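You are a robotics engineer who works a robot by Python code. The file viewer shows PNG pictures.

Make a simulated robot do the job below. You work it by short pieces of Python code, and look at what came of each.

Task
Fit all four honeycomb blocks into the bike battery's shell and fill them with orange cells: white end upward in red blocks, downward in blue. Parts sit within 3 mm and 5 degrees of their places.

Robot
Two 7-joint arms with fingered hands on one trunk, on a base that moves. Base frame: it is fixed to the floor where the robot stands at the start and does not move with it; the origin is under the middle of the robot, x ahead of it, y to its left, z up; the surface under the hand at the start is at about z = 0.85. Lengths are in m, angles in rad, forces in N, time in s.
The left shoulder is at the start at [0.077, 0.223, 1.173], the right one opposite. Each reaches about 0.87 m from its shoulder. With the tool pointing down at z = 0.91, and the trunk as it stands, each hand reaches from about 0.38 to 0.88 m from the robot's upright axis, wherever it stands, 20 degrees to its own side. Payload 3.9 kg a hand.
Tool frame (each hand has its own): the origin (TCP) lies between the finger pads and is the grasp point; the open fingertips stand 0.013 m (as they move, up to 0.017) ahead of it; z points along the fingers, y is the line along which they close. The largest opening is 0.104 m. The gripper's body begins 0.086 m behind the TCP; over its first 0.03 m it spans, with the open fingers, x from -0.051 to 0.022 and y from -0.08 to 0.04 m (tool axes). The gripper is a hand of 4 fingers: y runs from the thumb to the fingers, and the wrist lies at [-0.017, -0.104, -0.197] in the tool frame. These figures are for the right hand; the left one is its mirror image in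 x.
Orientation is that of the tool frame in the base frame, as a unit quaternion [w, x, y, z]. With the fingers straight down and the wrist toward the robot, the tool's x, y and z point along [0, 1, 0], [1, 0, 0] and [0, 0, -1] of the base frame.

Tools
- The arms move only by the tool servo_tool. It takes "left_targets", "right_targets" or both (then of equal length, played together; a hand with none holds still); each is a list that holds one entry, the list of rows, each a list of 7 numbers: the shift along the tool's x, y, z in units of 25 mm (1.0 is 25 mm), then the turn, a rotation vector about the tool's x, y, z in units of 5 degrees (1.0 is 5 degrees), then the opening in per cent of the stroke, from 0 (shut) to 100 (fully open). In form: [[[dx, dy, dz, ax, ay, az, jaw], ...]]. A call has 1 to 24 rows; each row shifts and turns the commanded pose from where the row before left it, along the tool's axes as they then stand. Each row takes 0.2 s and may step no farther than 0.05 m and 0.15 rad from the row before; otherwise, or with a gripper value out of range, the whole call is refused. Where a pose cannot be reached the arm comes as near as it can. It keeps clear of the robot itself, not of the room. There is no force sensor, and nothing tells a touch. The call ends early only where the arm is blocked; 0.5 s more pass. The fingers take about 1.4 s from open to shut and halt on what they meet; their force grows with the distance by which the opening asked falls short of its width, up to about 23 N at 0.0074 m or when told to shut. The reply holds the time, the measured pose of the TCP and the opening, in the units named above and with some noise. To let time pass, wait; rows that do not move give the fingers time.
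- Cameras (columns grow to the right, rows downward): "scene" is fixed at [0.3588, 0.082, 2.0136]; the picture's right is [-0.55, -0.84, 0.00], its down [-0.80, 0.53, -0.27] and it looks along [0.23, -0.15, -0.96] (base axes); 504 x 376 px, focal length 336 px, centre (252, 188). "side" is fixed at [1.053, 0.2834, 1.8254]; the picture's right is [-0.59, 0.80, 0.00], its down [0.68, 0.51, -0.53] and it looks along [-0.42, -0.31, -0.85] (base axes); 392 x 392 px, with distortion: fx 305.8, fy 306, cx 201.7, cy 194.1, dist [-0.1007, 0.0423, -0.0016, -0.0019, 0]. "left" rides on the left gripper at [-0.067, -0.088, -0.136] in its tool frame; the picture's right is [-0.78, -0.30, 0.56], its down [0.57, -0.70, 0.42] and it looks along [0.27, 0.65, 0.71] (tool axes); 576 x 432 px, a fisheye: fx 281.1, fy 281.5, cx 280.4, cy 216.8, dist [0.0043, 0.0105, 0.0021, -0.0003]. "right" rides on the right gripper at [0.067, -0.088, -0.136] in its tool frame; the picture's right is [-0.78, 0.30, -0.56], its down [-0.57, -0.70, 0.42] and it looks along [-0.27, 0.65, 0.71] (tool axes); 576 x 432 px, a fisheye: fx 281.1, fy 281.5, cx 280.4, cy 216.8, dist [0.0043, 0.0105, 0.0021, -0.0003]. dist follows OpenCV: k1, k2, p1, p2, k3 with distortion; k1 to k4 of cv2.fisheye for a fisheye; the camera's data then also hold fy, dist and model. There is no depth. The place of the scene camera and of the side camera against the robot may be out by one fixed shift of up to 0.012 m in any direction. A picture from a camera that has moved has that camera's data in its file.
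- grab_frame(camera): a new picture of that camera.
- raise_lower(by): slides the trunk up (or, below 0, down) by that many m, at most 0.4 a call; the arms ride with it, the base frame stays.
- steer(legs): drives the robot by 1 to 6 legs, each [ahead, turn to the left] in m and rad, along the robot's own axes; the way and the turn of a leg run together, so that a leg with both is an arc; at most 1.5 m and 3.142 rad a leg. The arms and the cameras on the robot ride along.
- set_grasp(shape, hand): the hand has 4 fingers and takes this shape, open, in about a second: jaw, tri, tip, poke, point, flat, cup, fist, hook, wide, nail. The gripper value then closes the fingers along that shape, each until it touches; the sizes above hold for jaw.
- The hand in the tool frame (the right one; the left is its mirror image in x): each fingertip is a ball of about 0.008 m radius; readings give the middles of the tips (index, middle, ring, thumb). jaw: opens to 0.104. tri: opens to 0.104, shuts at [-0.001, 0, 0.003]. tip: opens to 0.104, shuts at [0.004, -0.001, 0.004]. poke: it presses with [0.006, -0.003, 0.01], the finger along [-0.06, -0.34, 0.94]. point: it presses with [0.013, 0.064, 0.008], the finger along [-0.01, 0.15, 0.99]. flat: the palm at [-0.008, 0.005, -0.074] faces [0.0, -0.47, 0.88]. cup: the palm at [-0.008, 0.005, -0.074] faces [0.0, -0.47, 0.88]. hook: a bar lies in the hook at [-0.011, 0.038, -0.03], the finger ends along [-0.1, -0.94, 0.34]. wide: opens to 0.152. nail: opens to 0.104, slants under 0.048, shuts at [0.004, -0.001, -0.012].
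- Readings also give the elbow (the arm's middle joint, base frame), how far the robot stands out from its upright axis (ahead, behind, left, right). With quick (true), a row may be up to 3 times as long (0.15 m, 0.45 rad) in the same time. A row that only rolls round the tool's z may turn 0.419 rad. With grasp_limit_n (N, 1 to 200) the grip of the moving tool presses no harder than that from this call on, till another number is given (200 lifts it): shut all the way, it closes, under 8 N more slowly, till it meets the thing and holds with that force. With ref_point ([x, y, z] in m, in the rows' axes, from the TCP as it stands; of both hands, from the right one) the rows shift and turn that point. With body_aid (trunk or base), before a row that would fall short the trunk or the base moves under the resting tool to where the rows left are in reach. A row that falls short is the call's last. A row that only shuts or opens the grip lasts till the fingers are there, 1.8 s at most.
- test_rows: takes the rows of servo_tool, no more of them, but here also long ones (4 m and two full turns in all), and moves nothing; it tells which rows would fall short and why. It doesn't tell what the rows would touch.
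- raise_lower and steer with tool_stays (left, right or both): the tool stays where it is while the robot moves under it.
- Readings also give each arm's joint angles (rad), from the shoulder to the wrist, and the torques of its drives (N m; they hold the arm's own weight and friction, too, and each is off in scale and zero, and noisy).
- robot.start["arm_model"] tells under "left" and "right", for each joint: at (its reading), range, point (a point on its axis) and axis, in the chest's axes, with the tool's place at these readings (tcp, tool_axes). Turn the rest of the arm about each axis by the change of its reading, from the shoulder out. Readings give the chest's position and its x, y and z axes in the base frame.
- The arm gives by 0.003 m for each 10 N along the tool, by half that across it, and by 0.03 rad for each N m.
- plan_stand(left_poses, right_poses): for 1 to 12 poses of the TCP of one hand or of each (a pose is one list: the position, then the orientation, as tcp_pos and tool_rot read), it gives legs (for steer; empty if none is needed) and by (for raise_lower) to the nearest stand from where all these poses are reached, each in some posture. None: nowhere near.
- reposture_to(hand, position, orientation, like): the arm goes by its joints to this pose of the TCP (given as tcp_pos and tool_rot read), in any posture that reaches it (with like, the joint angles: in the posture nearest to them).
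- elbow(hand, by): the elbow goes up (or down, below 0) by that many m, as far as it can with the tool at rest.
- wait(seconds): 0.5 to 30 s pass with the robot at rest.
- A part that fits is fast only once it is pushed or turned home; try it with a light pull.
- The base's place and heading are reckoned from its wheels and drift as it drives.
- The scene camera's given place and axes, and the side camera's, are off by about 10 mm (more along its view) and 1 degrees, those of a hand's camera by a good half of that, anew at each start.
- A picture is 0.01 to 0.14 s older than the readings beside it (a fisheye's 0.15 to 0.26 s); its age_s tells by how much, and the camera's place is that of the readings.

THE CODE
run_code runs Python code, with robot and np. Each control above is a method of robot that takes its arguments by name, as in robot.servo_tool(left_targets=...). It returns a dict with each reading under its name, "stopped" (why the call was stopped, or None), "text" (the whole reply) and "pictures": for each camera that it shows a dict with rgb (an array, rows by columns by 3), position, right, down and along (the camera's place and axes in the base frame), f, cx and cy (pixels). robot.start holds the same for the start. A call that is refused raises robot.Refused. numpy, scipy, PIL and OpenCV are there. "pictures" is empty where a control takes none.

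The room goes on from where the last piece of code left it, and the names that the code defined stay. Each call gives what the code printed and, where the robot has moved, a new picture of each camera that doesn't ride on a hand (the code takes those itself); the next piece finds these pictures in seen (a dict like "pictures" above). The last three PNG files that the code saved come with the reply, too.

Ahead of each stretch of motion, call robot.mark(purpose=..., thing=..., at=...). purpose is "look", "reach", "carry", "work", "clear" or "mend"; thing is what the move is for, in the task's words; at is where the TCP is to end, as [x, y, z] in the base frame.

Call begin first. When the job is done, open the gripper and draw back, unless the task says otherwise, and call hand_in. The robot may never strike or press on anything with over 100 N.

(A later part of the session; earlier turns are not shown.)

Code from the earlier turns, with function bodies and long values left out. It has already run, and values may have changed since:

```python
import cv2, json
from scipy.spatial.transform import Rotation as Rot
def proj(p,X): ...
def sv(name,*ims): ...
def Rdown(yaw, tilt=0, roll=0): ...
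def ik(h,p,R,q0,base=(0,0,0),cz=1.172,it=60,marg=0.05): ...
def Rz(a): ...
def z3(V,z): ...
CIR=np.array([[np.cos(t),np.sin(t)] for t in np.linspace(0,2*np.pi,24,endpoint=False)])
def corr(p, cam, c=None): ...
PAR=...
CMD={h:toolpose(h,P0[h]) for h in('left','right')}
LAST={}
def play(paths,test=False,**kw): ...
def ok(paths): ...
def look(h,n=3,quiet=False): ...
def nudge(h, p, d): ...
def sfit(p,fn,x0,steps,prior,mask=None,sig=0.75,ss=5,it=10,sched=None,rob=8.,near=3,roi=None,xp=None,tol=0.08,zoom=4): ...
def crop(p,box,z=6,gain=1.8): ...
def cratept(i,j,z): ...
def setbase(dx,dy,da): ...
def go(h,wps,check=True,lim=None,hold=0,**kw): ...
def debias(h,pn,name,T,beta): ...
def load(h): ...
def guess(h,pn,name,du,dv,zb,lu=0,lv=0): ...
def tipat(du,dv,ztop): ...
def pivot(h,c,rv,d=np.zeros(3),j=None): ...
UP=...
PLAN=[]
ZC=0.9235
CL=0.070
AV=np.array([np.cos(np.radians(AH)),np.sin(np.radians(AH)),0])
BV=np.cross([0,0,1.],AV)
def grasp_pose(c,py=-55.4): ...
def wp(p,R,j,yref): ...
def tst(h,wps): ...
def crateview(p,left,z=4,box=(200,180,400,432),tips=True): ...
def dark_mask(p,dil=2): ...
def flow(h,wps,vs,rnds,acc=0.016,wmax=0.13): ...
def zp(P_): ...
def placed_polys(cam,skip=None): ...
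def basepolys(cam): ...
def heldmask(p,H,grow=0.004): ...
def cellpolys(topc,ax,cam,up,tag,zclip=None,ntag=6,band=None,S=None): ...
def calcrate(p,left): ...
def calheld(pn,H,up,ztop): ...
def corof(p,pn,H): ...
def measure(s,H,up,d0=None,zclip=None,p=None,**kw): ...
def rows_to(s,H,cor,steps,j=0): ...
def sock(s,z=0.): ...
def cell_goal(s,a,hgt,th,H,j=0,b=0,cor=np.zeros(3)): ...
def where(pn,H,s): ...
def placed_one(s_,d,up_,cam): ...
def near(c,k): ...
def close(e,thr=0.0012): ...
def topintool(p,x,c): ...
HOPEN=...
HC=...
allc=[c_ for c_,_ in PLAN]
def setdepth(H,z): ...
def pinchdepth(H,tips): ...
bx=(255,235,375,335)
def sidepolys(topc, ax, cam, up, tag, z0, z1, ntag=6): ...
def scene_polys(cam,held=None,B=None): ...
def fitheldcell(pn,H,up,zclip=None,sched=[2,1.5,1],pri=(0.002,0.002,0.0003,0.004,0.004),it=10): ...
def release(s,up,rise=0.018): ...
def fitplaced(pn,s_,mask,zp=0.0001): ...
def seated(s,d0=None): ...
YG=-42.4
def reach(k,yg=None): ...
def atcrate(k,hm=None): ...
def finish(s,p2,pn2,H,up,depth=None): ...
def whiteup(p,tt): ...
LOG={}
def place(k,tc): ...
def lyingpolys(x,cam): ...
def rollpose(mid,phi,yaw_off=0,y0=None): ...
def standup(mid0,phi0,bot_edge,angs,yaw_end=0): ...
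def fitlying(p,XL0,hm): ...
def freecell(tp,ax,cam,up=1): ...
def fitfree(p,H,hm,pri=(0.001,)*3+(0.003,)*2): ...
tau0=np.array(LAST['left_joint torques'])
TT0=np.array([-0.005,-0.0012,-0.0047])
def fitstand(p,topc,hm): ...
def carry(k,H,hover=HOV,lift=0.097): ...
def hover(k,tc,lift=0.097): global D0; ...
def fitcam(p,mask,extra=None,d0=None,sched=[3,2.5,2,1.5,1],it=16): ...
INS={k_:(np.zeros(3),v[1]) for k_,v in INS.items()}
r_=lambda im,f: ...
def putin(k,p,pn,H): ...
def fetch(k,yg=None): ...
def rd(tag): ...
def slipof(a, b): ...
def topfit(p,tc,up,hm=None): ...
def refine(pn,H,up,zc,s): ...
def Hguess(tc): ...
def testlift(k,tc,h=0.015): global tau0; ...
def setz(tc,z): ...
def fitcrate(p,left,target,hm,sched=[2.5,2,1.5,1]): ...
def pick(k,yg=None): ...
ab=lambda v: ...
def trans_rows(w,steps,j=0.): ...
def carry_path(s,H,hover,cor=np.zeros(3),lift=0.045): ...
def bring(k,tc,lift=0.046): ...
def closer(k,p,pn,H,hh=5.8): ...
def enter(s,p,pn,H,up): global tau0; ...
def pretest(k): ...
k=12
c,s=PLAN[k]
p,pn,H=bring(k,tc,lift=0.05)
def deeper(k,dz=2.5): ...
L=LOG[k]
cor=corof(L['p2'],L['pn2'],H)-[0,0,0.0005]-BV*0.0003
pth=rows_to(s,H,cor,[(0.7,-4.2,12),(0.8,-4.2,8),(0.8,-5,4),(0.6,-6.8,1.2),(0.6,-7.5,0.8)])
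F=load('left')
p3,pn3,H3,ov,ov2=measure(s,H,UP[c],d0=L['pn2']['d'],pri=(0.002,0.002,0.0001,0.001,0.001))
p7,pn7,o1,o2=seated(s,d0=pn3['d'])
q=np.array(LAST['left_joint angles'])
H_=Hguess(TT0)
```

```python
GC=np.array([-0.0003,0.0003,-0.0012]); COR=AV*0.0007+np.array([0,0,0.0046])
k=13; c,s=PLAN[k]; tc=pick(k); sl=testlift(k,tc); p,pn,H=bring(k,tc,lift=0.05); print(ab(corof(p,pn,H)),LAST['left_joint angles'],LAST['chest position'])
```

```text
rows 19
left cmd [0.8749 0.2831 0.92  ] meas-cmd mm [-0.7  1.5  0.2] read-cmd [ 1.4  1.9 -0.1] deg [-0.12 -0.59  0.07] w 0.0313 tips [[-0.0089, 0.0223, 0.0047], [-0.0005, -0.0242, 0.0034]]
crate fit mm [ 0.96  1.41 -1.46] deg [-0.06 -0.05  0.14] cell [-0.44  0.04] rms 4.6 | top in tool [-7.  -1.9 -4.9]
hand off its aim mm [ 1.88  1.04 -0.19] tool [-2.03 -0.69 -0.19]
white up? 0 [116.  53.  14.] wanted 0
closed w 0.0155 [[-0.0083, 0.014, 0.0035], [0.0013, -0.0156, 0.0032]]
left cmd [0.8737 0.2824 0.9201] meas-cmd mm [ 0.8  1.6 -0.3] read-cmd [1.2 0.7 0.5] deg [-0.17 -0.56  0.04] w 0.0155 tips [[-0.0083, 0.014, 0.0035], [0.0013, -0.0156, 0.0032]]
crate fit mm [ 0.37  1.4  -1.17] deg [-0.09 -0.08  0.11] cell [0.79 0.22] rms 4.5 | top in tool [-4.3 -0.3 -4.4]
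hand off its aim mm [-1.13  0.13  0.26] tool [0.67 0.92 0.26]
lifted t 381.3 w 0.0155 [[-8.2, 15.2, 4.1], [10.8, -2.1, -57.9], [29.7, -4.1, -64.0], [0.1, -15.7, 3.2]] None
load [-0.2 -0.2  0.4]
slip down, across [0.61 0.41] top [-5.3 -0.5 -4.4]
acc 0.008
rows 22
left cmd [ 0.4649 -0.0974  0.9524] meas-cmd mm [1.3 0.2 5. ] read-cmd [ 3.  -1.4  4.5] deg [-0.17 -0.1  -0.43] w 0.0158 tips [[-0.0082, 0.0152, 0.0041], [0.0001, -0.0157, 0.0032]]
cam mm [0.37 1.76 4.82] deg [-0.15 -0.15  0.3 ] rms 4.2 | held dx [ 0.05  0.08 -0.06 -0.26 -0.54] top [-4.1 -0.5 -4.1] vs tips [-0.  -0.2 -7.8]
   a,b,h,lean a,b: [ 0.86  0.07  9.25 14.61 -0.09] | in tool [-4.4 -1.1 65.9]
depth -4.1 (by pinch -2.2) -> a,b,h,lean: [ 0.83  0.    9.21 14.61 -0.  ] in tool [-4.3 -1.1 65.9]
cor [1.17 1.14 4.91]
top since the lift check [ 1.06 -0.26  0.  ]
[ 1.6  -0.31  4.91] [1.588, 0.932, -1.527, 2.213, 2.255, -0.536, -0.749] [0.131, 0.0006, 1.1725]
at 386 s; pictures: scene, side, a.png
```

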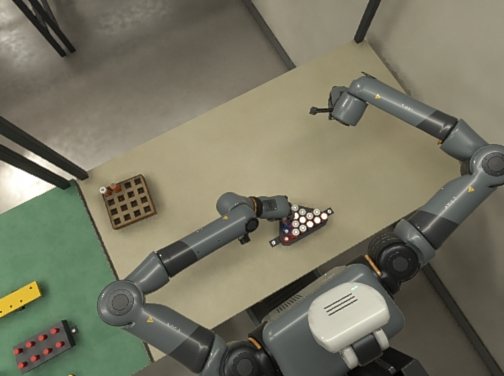

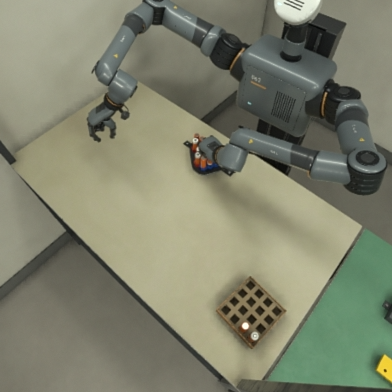

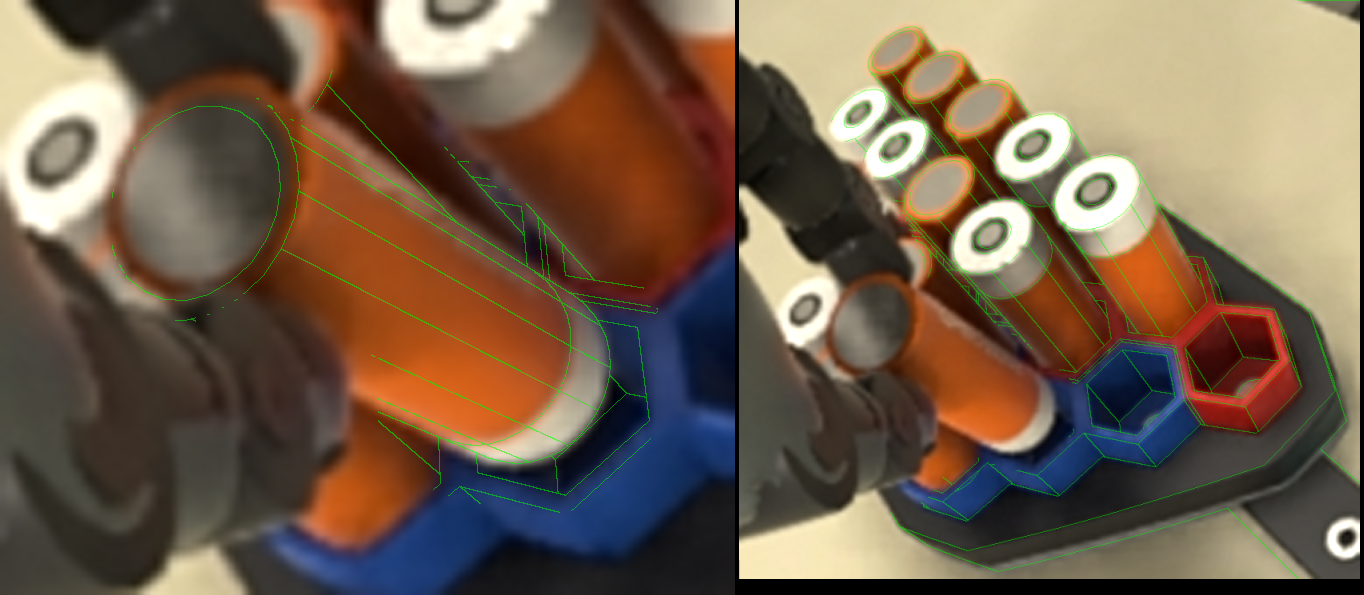

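```python
tp=np.array([-0.0054,0.0004,-0.0041]); ax=(tp-H[0])/np.linalg.norm(tp-H[0])
H,ov2=refine(pn,(tp-ax*CL,ax),0,-0.0041,s); print(((H[0]+H[1]*CL)*1e3).round(2)); sv('b.png',ov2)
w=where(pn,H,s); assert abs(w[1])<1
CM=np.array([1.0,-0.2,6.4])
def putin(k,p,pn,H):
    c,s=PLAN[k]; p2,pn2,H2,oe,good=enter(s,p,pn,H,UP[c]); LOG.setdefault(k,{}).update(p=p,pn=pn,H=H,p2=p2,pn2=pn2,H2=H2,oe=oe)
    if not good: sv('a.png',oe,crop(p2,bx,6,1.6)); raise RuntimeError('not in')
    p7,pn7,o1,o2=finish(s,p2,pn2,H,UP[c]); LOG[k].update(p7=p7,pn7=pn7,o1=o1,off=INS[s][0].copy()); INS[s]=(np.zeros(3),UP[c])
    sv('a.png',r_(oe,0.8),o1); assert np.linalg.norm(LOG[k]['off'][:2])<0.003
def finish(s,p2,pn2,H,up,depth=None):
    cor=corof(p2,pn2,H)-[0,0,0.0008]; zt=(H[0]+H[1]*CL)[2]*1e3; dp=depth or float(np.clip(12.0+zt,7.3,10.5)); h0=min(-3.6,where(pn2,H,s)[2])
    pth=rows_to(s,H,cor,[(1.0,h0+0.3,12.5),(1.0,h0-0.5,8),(0.8,h0+(-dp-h0)*0.5,3.5),(0.6,-dp+0.4,0.8),(0.6,-dp,0.5)]); ok({'left':pth})
    play({'left':pth}); F=load('left'); d6=LAST['left_joint torques'][5]-tau0[5]; print('depth',round(dp,1),'load',F.round(1),'wrist',round(d6,2)); assert F[2]<4.5 or abs(d6)<0.25
    release(s,up); return seated(s,d0=pn2['d']*0.7)
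putin(k,p,pn,H)
```

```text
depth -4.1 (by pinch -4.4) -> a,b,h,lean: [ 1.   -0.1   9.19 13.56  0.87] in tool [-4.2 -1.2 65.9]
[-5.32  0.36 -4.08]
expected a,b,h [ 0.64 -0.04  9.64]
load [ 0.2  0.1 -0.3]
left cmd [ 0.4651 -0.0971  0.9381] meas-cmd mm [1.6 0.2 5.7] read-cmd [ 1.5 -0.7  3.3] deg [-0.15 -0.22  0.02] w 0.0158 tips [[-0.0082, 0.0152, 0.0041], [0.0001, -0.0157, 0.0032]]
cam mm [-0.04  1.82  5.17] deg [-0.45 -0.2   0.17] rms 4.1 | held dx [ 0.22 -0.27 -0.07  0.32  1.2 ] top [-5.1  0.1 -4.1] vs tips [-1.1  0.3 -7.8]
   a,b,h,lean a,b: [-0.42 -0.64 -4.   14.92  1.41] | in tool [-3.9 -0.  65.8]
slip of top 0.35 rigid a,b,h [ 0.61 -0.05 -4.34 13.77  1.05] cor [ 0.85 -0.29  5.62]
depth 7.9 load [ 0.3 -2.1  0.1] wrist 0.12
left cmd [ 0.4572 -0.1097  0.9555] meas-cmd mm [1.9 0.8 6.4] read-cmd [ 1.1 -0.2  4.7] deg [-0.35 -0.28 -0.01] w 0.0325 tips [[-0.0086, 0.0224, 0.0045], [-0.0002, -0.024, 0.0027]]
cam [0.98 3.73 5.63] [-0.5  -0.02  0.05]
placed (0, 2) top off mm [-0.03 -0.31 -0.04] lean deg 0.3 rms 4.4
at 391 s; pictures: scene, side, b.png, a.png
```

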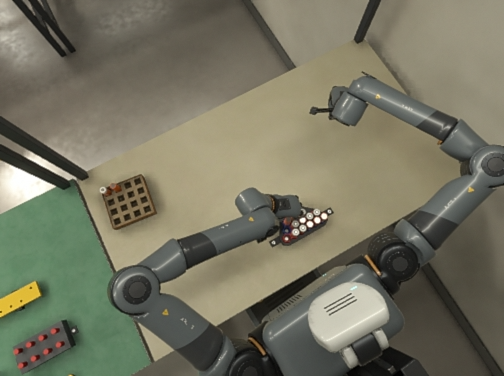

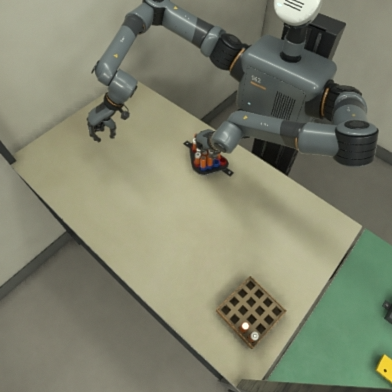

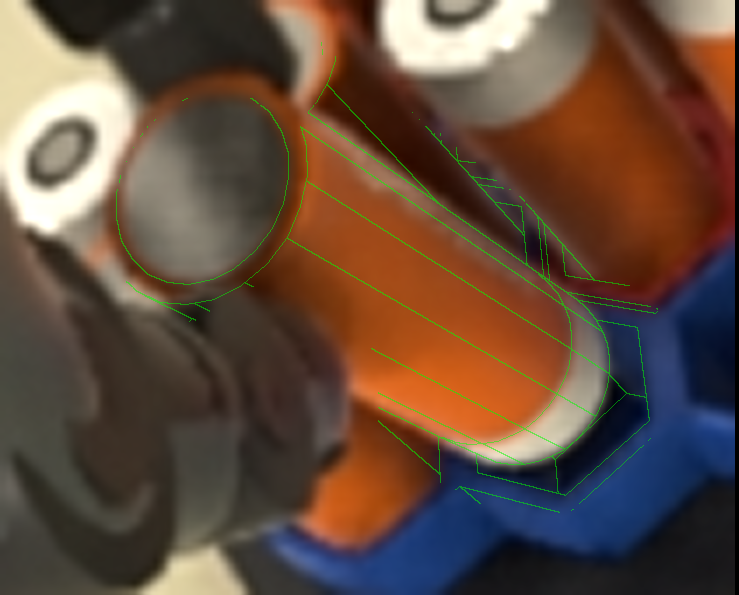

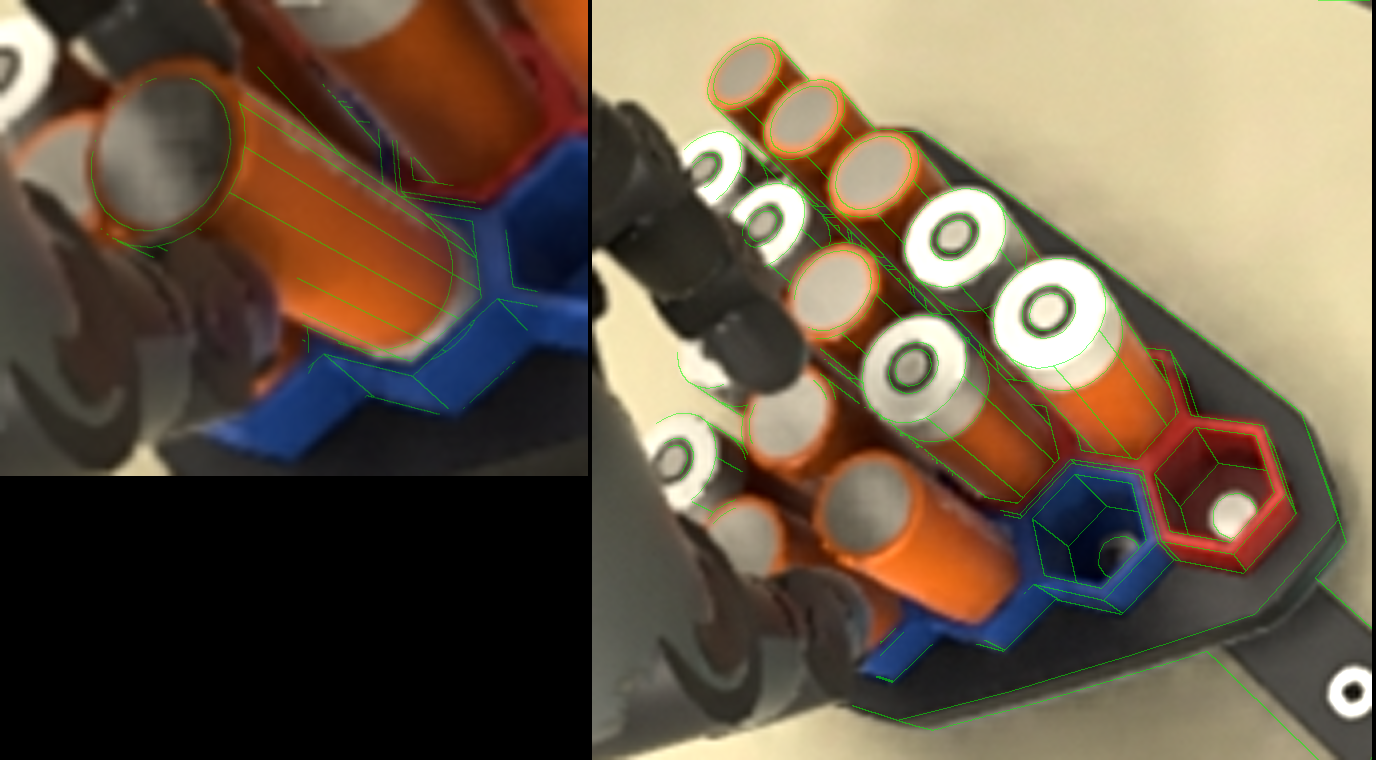

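```python
def Hguess(tc): return (np.array([-0.0043,tc[1]*0.3-0.0012,tc[2]+CL]),(lambda v:v/np.linalg.norm(v))(np.array([tc[0]+0.0043,tc[1]*0.7+0.0012,-CL])))
GC=np.array([0.0005,0.0011,-0.0013]); COR=AV*0.001+np.array([0,0,0.0047])
k=14; assert pretest(k); c,s=PLAN[k]; tc=pick(k); sl=testlift(k,tc); tc=np.r_[(tc[:2]+2*LOG[k]['tb'][:2])/3,tc[2]]
p,pn,H=bring(k,tc,lift=0.05); print(ab(corof(p,pn,H)),LAST['left_joint angles'],LAST['chest position'])
```

```text
14 every row is in reach
rows 19
left cmd [0.8806 0.3177 0.9201] meas-cmd mm [2.4 1.8 3.1] read-cmd [3.2 1.9 3.6] deg [-0.01 -0.41 -0.19] w 0.0326 tips [[-0.0086, 0.0224, 0.0045], [-0.0002, -0.024, 0.0027]]
crate fit mm [3.44 0.92 0.19] deg [-0.12 -0.04  0.1 ] cell [-0.74 -1.02] rms 4.9 | top in tool [-8.1 -3.6 -3.1]
hand off its aim mm [3.82 0.68 1.6 ] tool [-3.07 -2.36  1.6 ]
white up? 0 [115.  53.  14.] wanted 0
closed w 0.017 [[-0.0086, 0.0144, 0.0041], [0.0013, -0.0172, 0.0011]]
left cmd [0.8781 0.3172 0.9191] meas-cmd mm [1.  1.4 2.8] read-cmd [ 1.8  1.3 -0.3] deg [-0.01 -0.42 -0.2 ] w 0.017 tips [[-0.0086, 0.0144, 0.0041], [0.0013, -0.0172, 0.0011]]
crate fit mm [ 1.34 -0.29 -1.61] deg [-0.09 -0.01  0.12] cell [ 0.2  -0.65] rms 4.8 | top in tool [-2.9 -0.8 -6. ]
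hand off its aim mm [-1.75 -1.25 -1.29] tool [ 2.1   0.45 -1.29]
lifted t 399.4 w 0.017 [[-8.6, 14.4, 4.1], [11.9, -3.4, -57.3], [30.5, -5.1, -63.3], [1.0, -17.9, 3.0]] None
load [-0.1 -0.1  0.8]
slip down, across [-0.09 -0.37] top [-3.5 -1.  -6. ]
acc 0.008
rows 22
left cmd [ 0.4415 -0.0827  0.9506] meas-cmd mm [-0.3 -1.6  7.1] read-cmd [ 0.9 -2.3  4.9] deg [-0.59 -0.38 -0.2 ] w 0.017 tips [[-0.0086, 0.0144, 0.0041], [-0.0005, -0.0168, 0.0034]]
cam mm [-0.08  0.85  5.87] deg [-0.32  0.22  0.08] rms 4.1 | held dx [-0.54 -0.59 -0.06  0.12  0.01] top [-3.9 -1.5 -6. ] vs tips [ 0.7 -0.3 -9.8]
   a,b,h,lean a,b: [-1.78  0.3  10.84 15.74  0.67] | in tool [-4.2 -1.5 64. ]
depth -6.0 (by pinch -3.7) -> a,b,h,lean: [-1.82  0.24 10.8  15.65  0.78] in tool [-4.1 -1.4 64. ]
cor [-0.52 -0.02  6.49]
top since the lift check [-0.43 -0.4   0.  ]
[-0.31  0.41  6.49] [1.731, 0.984, -1.656, 2.309, 2.41, -0.417, -0.862] [0.1297, -0.0001, 1.17]
at 404 s; pictures: scene, side, a.png
```

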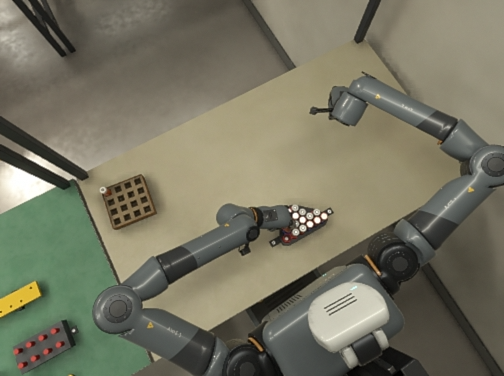

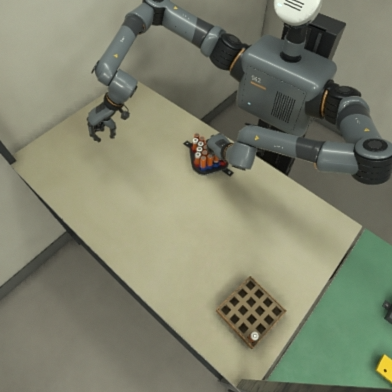

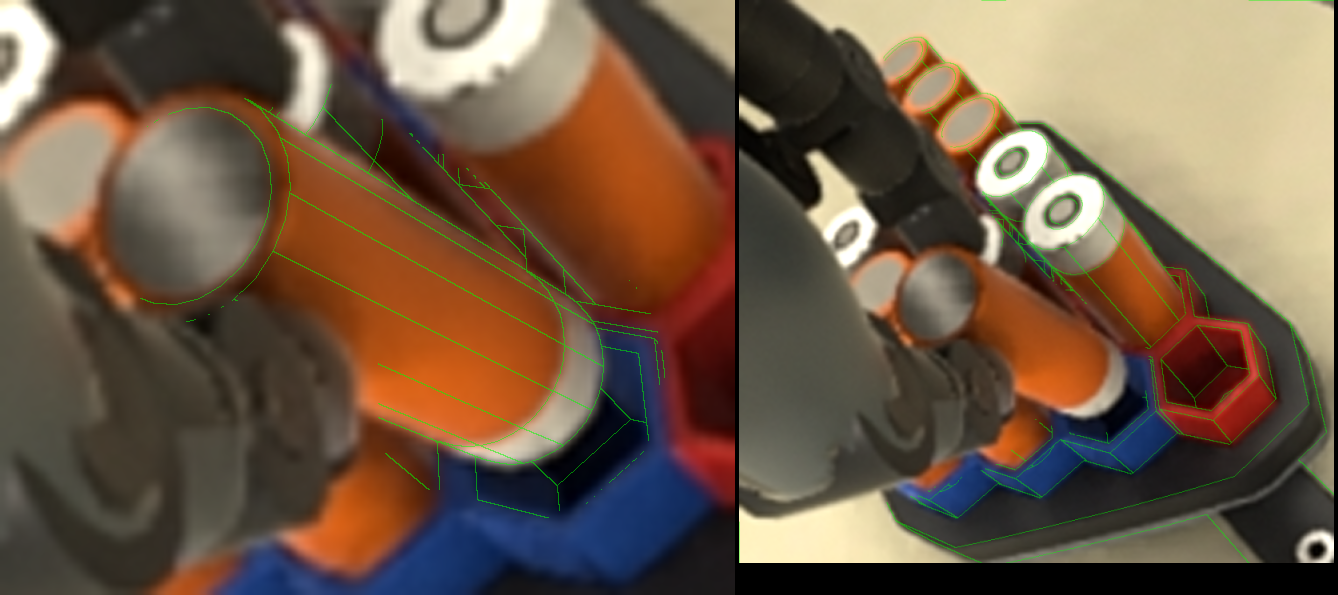

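```python
H,ov2=refine(pn,H,0,-0.0047,s); CM=np.array([0.4,0.2,6.3]); putin(k,p,pn,H); print(LAST['left_joint angles'],LAST['left_elbow'],LAST['chest position'])
```

```text
depth -4.7 (by pinch -4.0) -> a,b,h,lean: [-2.51 -0.21  9.65 15.43  0.57] in tool [-3.8 -1.  65.3]
expected a,b,h [-2.07 -0.34  9.59]
load [-0.4 -0.2  1.6]
left cmd [ 0.443  -0.08    0.9364] meas-cmd mm [ 1.1 -1.2  6.8] read-cmd [ 1.9 -2.6  4.4] deg [-0.61 -0.31 -0.24] w 0.0178 tips [[-0.0086, 0.0144, 0.0041], [0.0018, -0.017, 0.0024]]
cam mm [1.04 1.7  5.94] deg [-0.68  0.16  0.2 ] rms 4.2 | held dx [ 0.13  0.13 -0.02 -1.05  1.29] top [-3.3 -0.5 -4.7] vs tips [ 0.1  0.8 -8. ]
   a,b,h,lean a,b: [-0.19 -0.42 -3.57 16.85  0.12] | in tool [-4.9  0.3 65.3]
slip of top 0.19 rigid a,b,h [ 1.24 -1.13 -4.01 15.69  0.84] cor [ 0.36 -0.85  7.03]
depth 7.3 load [-0.1 -2.8  1.6] wrist 0.12
left cmd [ 0.4329 -0.0937  0.9542] meas-cmd mm [ 0.1 -0.2  6.1] read-cmd [ 0.7 -2.   5. ] deg [-0.34 -0.1  -0.03] w 0.0315 tips [[-0.0095, 0.0223, 0.0042], [-0.0001, -0.0244, 0.0016]]
cam [-0.    1.56  6.2 ] [-0.45  0.   -0.04]
placed (0, 1) top off mm [ 0.21  0.27 -0.03] lean deg 0.3 rms 4.5
[2.138, 0.792, -1.859, 2.344, 2.279, -0.307, -0.529] [0.4479, 0.2766, 1.3677] [0.1299, 0.0004, 1.1727]
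at 410 s; pictures: scene, side, a.png
```

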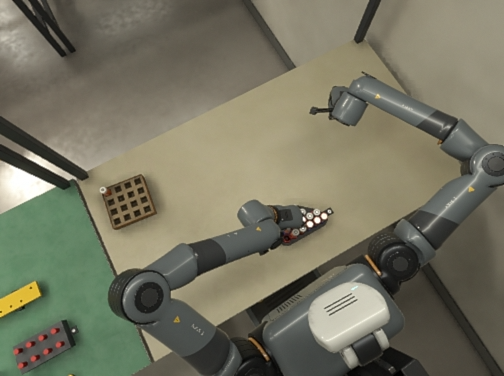

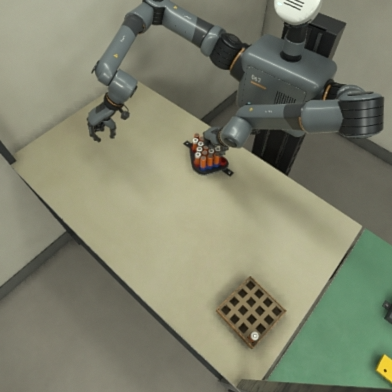

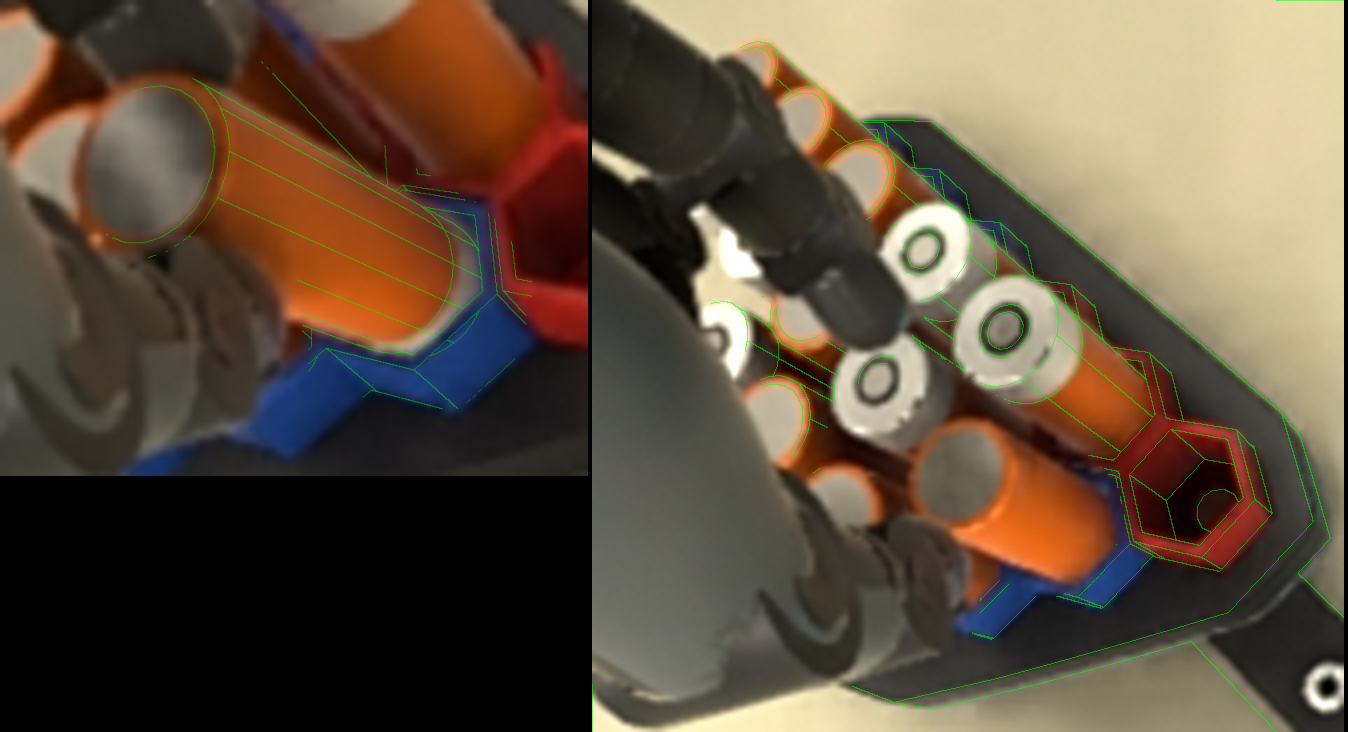

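```python
k=15; c,s=PLAN[k]; g=cratept(*c,ZC)-Rdown(YG)@TT0
robot.mark(purpose='reach',thing='orange cell, white end up',at=g.tolist())
r=robot.elbow(hand='left',by=-0.24); LAST.clear(); LAST.update(r)
print(r['stopped'],r['t'],r['left_joint angles'],r['left_elbow'],((np.array(r['left_tcp_pos'])-CMD['left'][0])*1e3).round(1),r['chest position'])
print(r['text'][:300]); pretest(k)
```

```text
None 411.5 [1.166, 0.791, -1.147, 2.386, 1.515, -1.03, -0.171] [0.4711, 0.3517, 1.1275] [0.2 0.  5.9] [0.1302, 0.0009, 1.1716]
t: 411.5
left_tcp_pos: [0.4331, -0.0937, 0.9601]
left_tool_rot: [0.01, 0.983, -0.182, -0.001]
left_grip_width: 0.0315
left_shape: tip
left_fingertips: [[-0.0095, 0.0223, 0.0042], [0.0109, -0.0038, -0.046], [0.0304, -0.0066, -0.0544], [-0.0001, -0.0244, 0.0016]]
left_joint angles: [1.166, 0.791, -1.1
15 every row is in reach
at 412 s; pictures: scene, side
```

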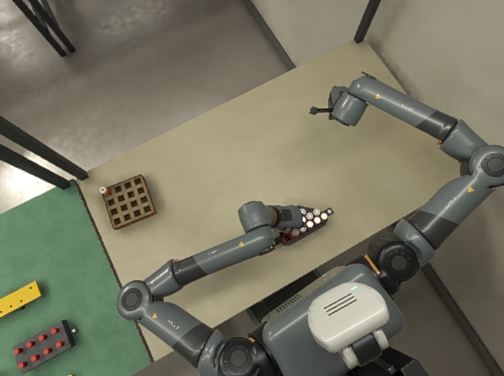

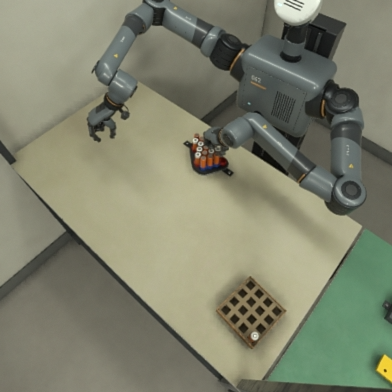

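```python
HP=dict(z=0.8785,a=0.0225)
def holepolys(cam,cs,z,a):
    L=[]; Rc=Rz(PAR['crate'][2]); sq=np.array([[1,1,0],[-1,1,0],[-1,-1,0],[1,-1,0.]])*a/2@Rc.T
    return [(cratept(*c_,z)+sq,'hole%d%d'%c_) for c_ in cs]
def fitholes(p,left,hm,free=False,zp=0.003):
    empt=[c_ for c_ in allc if c_ not in left]
    def fn(x):
        q=corr(nudge('left',p,x[:6]),'left'); cam=q['position']; L=holepolys(cam,allc,HP['z']+(x[6] if free else 0),HP['a']+(x[7] if free else 0))
        for c in sorted(left,key=lambda c:-np.linalg.norm((cratept(*c,0)-cam)[:2])): L+=cellpolys(cratept(*c,ZC),np.array([0,0,1.]),cam,UP[c],'c%d%d'%c,zclip=HP['z'],ntag=2)
        return q,L
    q=corr(p,'left'); keep=np.zeros((432,576),np.uint8)
    for c in empt: cv2.fillConvexPoly(keep,np.round(proj(q,holepolys(0,[c],HP['z'],0.03)[0][0])).astype(np.int32),1)
    for c in left: cv2.fillConvexPoly(keep,cv2.convexHull(np.round(proj(q,np.vstack([cratept(*c,z)+z3(CIR*0.0135,0) for z in (ZC,ZC-0.014)]))).astype(np.int32)),1)
    n=8 if free else 6; x0=np.r_[0.0003,0,-0.0015,-0.0015,0,0.002,0,0][:n]
    x,cov,rms,ov=sfit(p,fn,x0,([2.5e-4]*3+[0.002]*3+[2.5e-4]*2)[:n],([0.002,0.002,zp]+[0.001]*3+[0.003,0.002])[:n],mask=keep*hm,sched=[3,2.5,2,1.5,1],it=14,ss=4,zoom=3)
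    print('holes fit',(x*1e3).round(2),round(float(rms),1)); return x,ov
xs=[fitholes(LOG[k_]['pg'],allc[k_:],HOPEN,free=True)[0] for k_ in (4,6,8)]
HP['z']+=np.mean([x[6] for x in xs]); HP['a']+=np.mean([x[7] for x in xs]); print(HP)
for k_ in (13,14): fitholes(LOG[k_]['pc'],allc[k_:],HC)
GC=np.array([0.001,0.0009,-0.001]); reach(k)
pg=look('left',3); x,ov=fitholes(pg,[c],HOPEN); t,R=nudge('left',pg,x)['tool']; tt=R.T@(cratept(*c,ZC)-t); tt,o2=topfit(pg,tt,1); print('top in tool',(tt*1e3).round(2),whiteup(pg,tt))
sv('a.png',ov,o2)
```

```text
holes fit [ 0.13 -0.43 -1.19 -3.8  -0.83  4.34  1.27  0.25] 4.3
holes fit [ 0.1  -0.08 -1.01 -0.85 -0.3   2.13  1.16  0.3 ] 4.2
holes fit [-0.37  0.93 -0.42 -4.69  2.41  6.55  1.25  0.33] 4.1
{'z': np.float64(0.8797273430581475), 'a': np.float64(0.022793029458907918)}
holes fit [ 1.16  1.28 -1.26 -2.21  2.52  5.58] 3.5
holes fit [ 2.03  1.54 -0.2  -3.26  3.65  6.9 ] 3.3
rows 19
left cmd [0.8866 0.3533 0.9198] meas-cmd mm [-1.5  0.4  2.9] read-cmd [-0.4  0.5  2.1] deg [-0.04 -0.51 -0.14] w 0.0315 tips [[-0.0095, 0.0223, 0.0042], [-0.0001, -0.0244, 0.0016]]
holes fit [-0.67  0.2   1.62 -6.42  3.36  5.83] 3.4
top in tool [-3.12 -0.55 -1.97] (1, array([125., 115.,  96.]))
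at 416 s; pictures: scene, side, a.png
```

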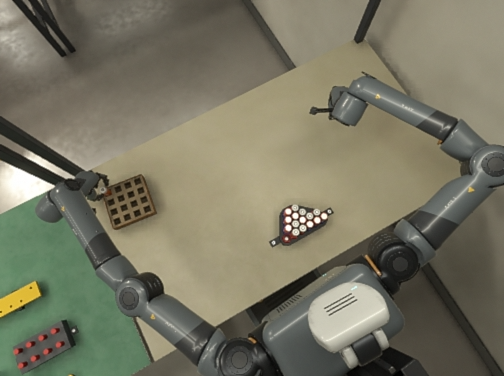

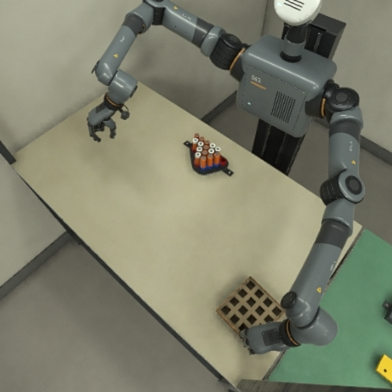

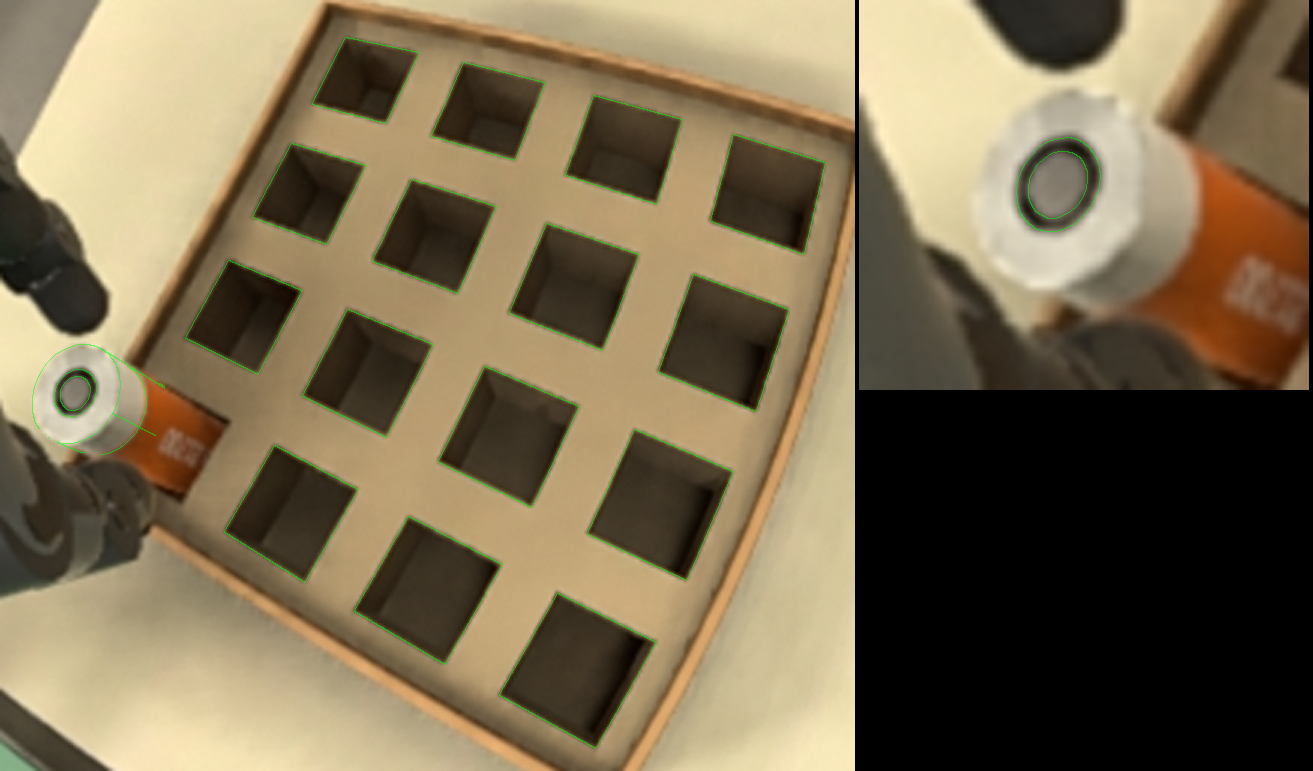

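```python
e=-CMD['left'][1]@(tt-TT0); print(e); LOG[k]=dict(pg=pg); close(e*0.8)
pc=look('left',3); x,ov=fitholes(pc,[c],HC); t,R=nudge('left',pc,x)['tool']; tc=R.T@(cratept(*c,ZC)-t); tc,o2=topfit(pc,tc,1); print('top in tool',(tc*1e3).round(2)); LOG[k].update(pc=pc,tc=tc)
assert np.abs(tc-[-0.0043,-0.001,-0.0048]).max()<0.002
sl=testlift(k,tc)
sv('a.png',crop(LOG[k]['pc'],bx,6,1.4),crop(LOG[k]['pl'],bx,6,1.4))
```

```text
[-0.00175 -0.00095  0.00273]
closed w 0.0159 [[-0.008, 0.0142, 0.0037], [0.0025, -0.0168, 0.003]]
left cmd [0.888  0.354  0.9176] meas-cmd mm [-1.5  1.   2.4] read-cmd [-1.2 -0.3  0.2] deg [-0.09 -0.49 -0.14] w 0.0159 tips [[-0.008, 0.0142, 0.0037], [0.0025, -0.0168, 0.003]]
holes fit [-0.62  0.63  0.62 -4.12  4.33  5.94] 3.4
top in tool [-3.47 -0.35 -5.26]
lifted t 419.7 w 0.0153 [[-8.0, 14.2, 3.7], [11.1, -2.2, -58.3], [30.4, -5.0, -63.0], [1.6, -17.1, 2.4]] None
load [-0.2  0.  -0.2]
slip down, across [-0.84 -0.78] top [-3.8  0.  -5.3]
at 420 s; pictures: scene, side, a.png
```

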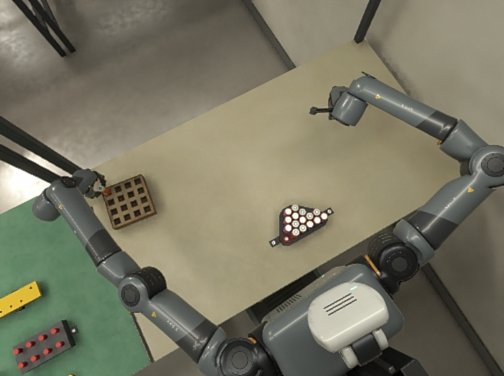

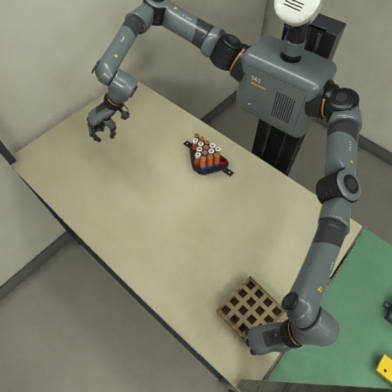

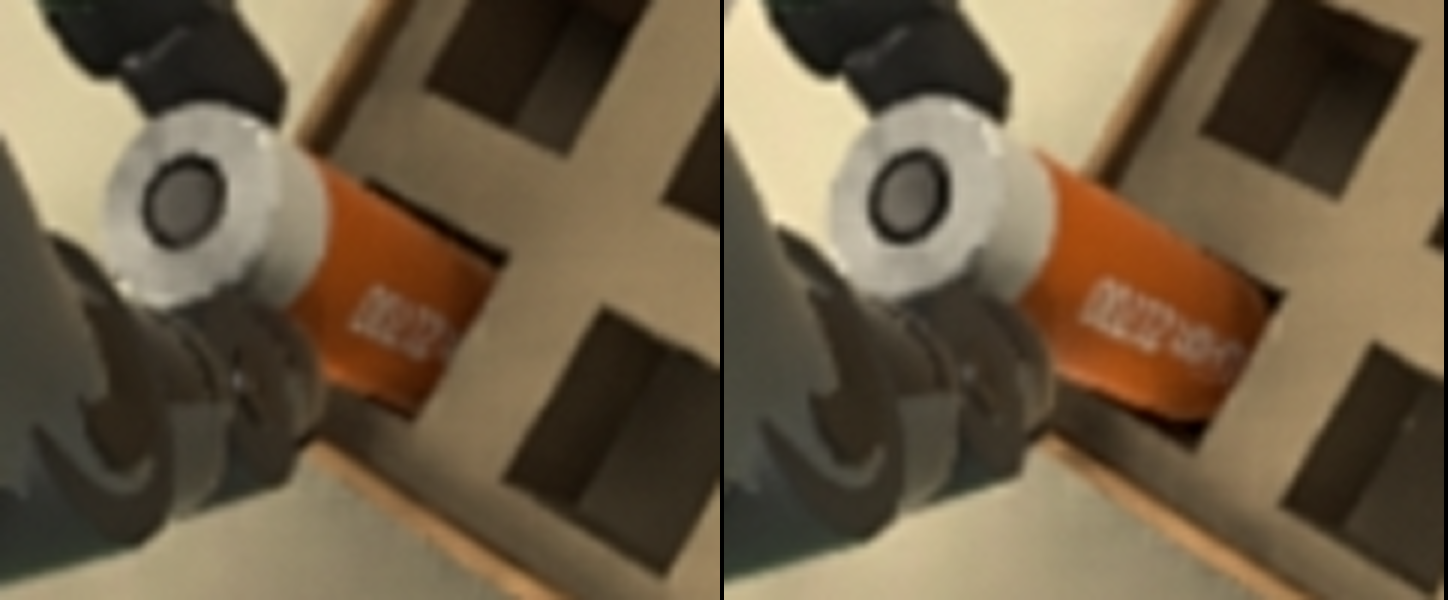

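```python
COR=AV*0.0005+np.array([0,0,0.004]); tc=np.r_[(tc[:2]+2*LOG[k]['tb'][:2])/3,tc[2]]
p,pn,H=bring(k,tc,lift=0.047); print(ab(corof(p,pn,H)),LAST['left_joint angles'],LAST['left_elbow'],LAST['chest position'])
```

```text
acc 0.009
rows 22
left cmd [ 0.4201 -0.0663  0.9518] meas-cmd mm [0.5 0.5 8. ] read-cmd [ 0.6 -0.1  6.1] deg [-0.23 -0.07 -0.02] w 0.0161 tips [[-0.008, 0.0142, 0.0037], [-0.0002, -0.0178, 0.0036]]
cam mm [1.37 1.57 6.84] deg [ 0.09  0.19 -0.09] rms 3.7 | held dx [-0.51  0.35 -0.05  0.4   0.44] top [-4.2  0.2 -5.3] vs tips [-0.1  2.  -8.9]
   a,b,h,lean a,b: [ 0.68 -0.06 11.99 14.93  0.52] | in tool [-3.9 -0.8 64.7]
depth -5.3 (by pinch -7.7) -> a,b,h,lean: [ 0.69  0.02 11.96 14.89  0.44] in tool [-4.  -0.8 64.7]
cor [0.78 1.88 6.85]
top since the lift check [-0.36  0.26  0.  ]
[1.99 0.43 6.85] [0.738, 0.859, -0.873, 2.447, 1.627, -1.044, -0.433] [0.4016, 0.4011, 1.0477] [0.13, -0.0005, 1.1745]
at 425 s; pictures: scene, side, a.png
```

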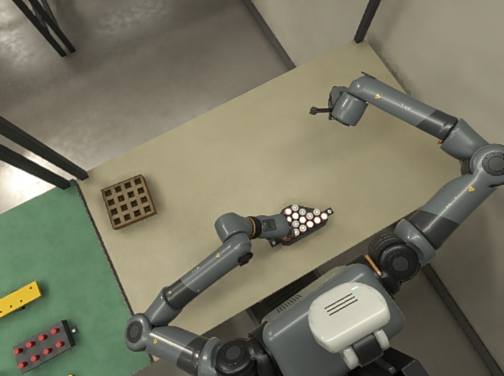

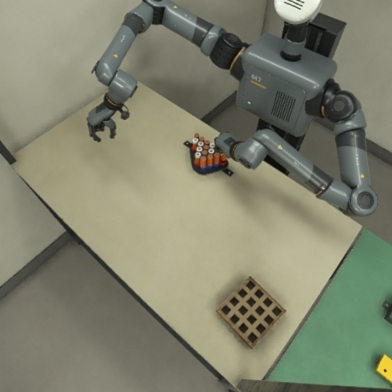

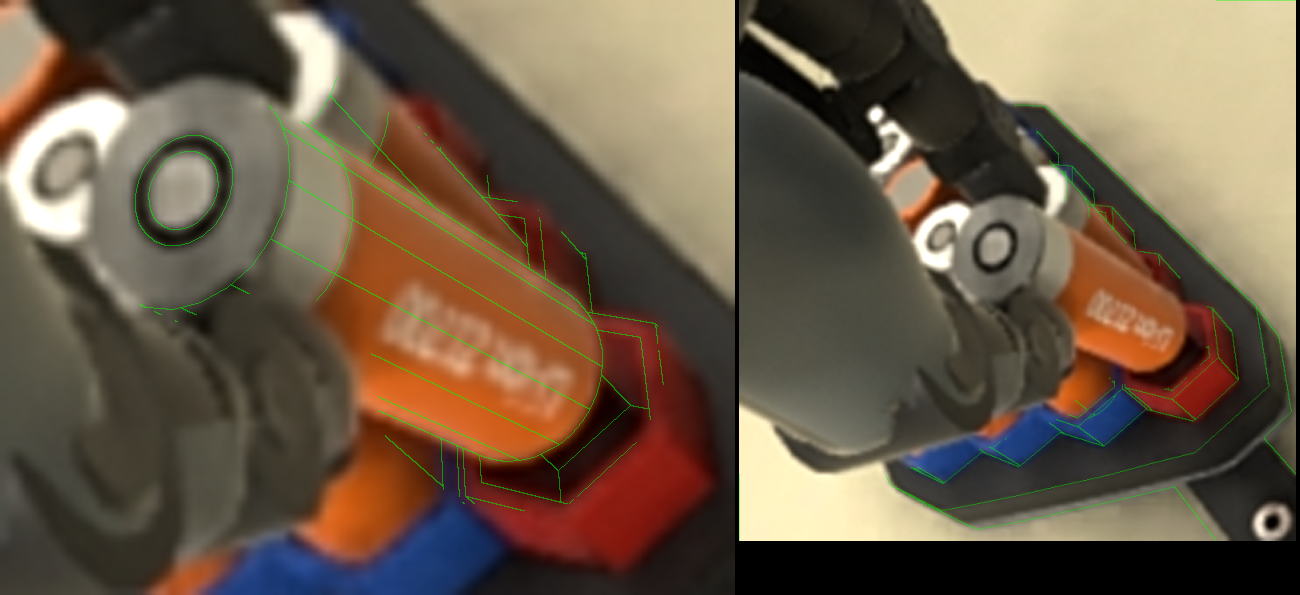

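```python
H,ov2=refine(pn,H,1,-0.0057,s); cor=corof(p,pn,H)
print(tst('left',[cell_goal(s,*st,H,cor=cor) for st in ((-1,3,15),(1,-4.5,15),(1,-5,8),(0.6,-8,0.5),(0.6,10,0.5))]).split('left fingertips')[0])
CM=np.array([1.0,0.2,6.9]); p,pn,H,ov2=closer(k,p,pn,H)
sv('a.png',ov2)
```

```text
depth -5.7 (by pinch -7.7) -> a,b,h,lean: [ 0.9   0.15 12.35 15.01  0.52] in tool [-4.1 -1.  64.3]
every row is in reach

left cmd [ 0.4194 -0.0674  0.9452] meas-cmd mm [1.5 1.8 6.6] read-cmd [1.4 0.9 6.2] deg [-0.13 -0.09 -0.07] w 0.0161 tips [[-0.008, 0.0142, 0.0037], [-0.0002, -0.0178, 0.0036]]
cam mm [1.66 1.65 6.34] deg [ 0.16  0.2  -0.09] rms 3.9 | held dx [-0.01 -0.02 -0.01  0.04  0.19] top [-4.4 -0.  -5.7] vs tips [-0.3  1.8 -9.4]
   a,b,h,lean a,b: [-0.23 -0.01  5.26 15.13  0.54] | in tool [-4.  -0.8 64.3]
cor [2.33 0.37 6.27]
at 426 s; pictures: scene, side, a.png
```

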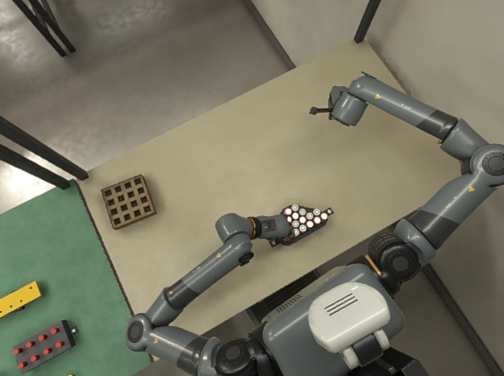

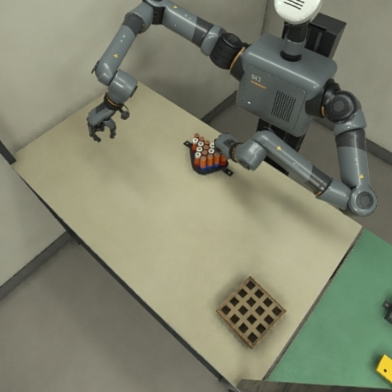

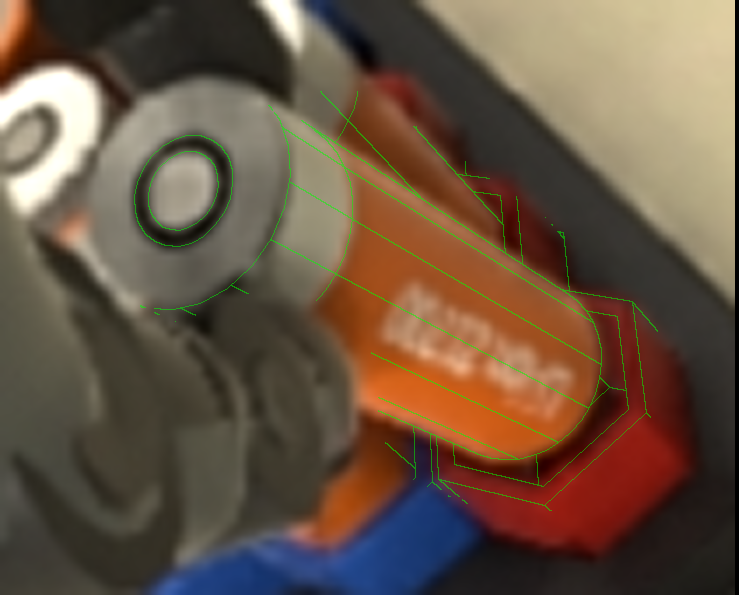

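```python
CM=np.array([1.0,0.2,7.2]); putin(k,p,pn,H); print(LAST['left_joint angles'],LAST['left_elbow'],LAST['chest position'])
```

```text
expected a,b,h [-0.76 -0.07  5.45]
load [ 0.9 -0.2 -0.2]
left cmd [ 0.4203 -0.0659  0.9352] meas-cmd mm [ 1.5 -0.5  6.5] read-cmd [ 1.5 -2.3  6.8] deg [-0.25 -0.09 -0.08] w 0.0161 tips [[-0.008, 0.0142, 0.0037], [-0.0002, -0.0178, 0.0036]]
cam mm [ 0.97 -0.41  6.54] deg [ 0.03  0.22 -0.  ] rms 3.5 | held dx [-0.03 -0.09 -0.04 -0.04  0.47] top [-4.4 -0.1 -5.8] vs tips [-0.3  1.7 -9.4]
   a,b,h,lean a,b: [-1.28 -0.92 -4.23 15.69  0.73] | in tool [-4.1 -0.3 64.2]
slip of top 0.09 rigid a,b,h [-0.84 -0.84 -4.39 15.24  0.63] cor [-0.04 -0.53  6.67]
depth 7.3 load [-0.2 -1.2  0.7] wrist -0.11
left cmd [ 0.412  -0.0781  0.9535] meas-cmd mm [0.2 0.5 5.9] read-cmd [ 2.  -0.4  3.8] deg [-0.61 -0.28 -0.25] w 0.0322 tips [[-0.0084, 0.022, 0.0035], [0.0009, -0.0243, 0.0029]]
cam [ 0.26 -0.34  5.91] [-0.05  0.14  0.05]
placed (0, 0) top off mm [ 0.07 -0.83 -0.08] lean deg 0.8 rms 4.2
[0.934, 0.744, -1.014, 2.463, 1.41, -1.194, -0.168] [0.4475, 0.359, 1.0688] [0.1299, -0.0006, 1.1745]
at 431 s; pictures: scene, side, a.png
```

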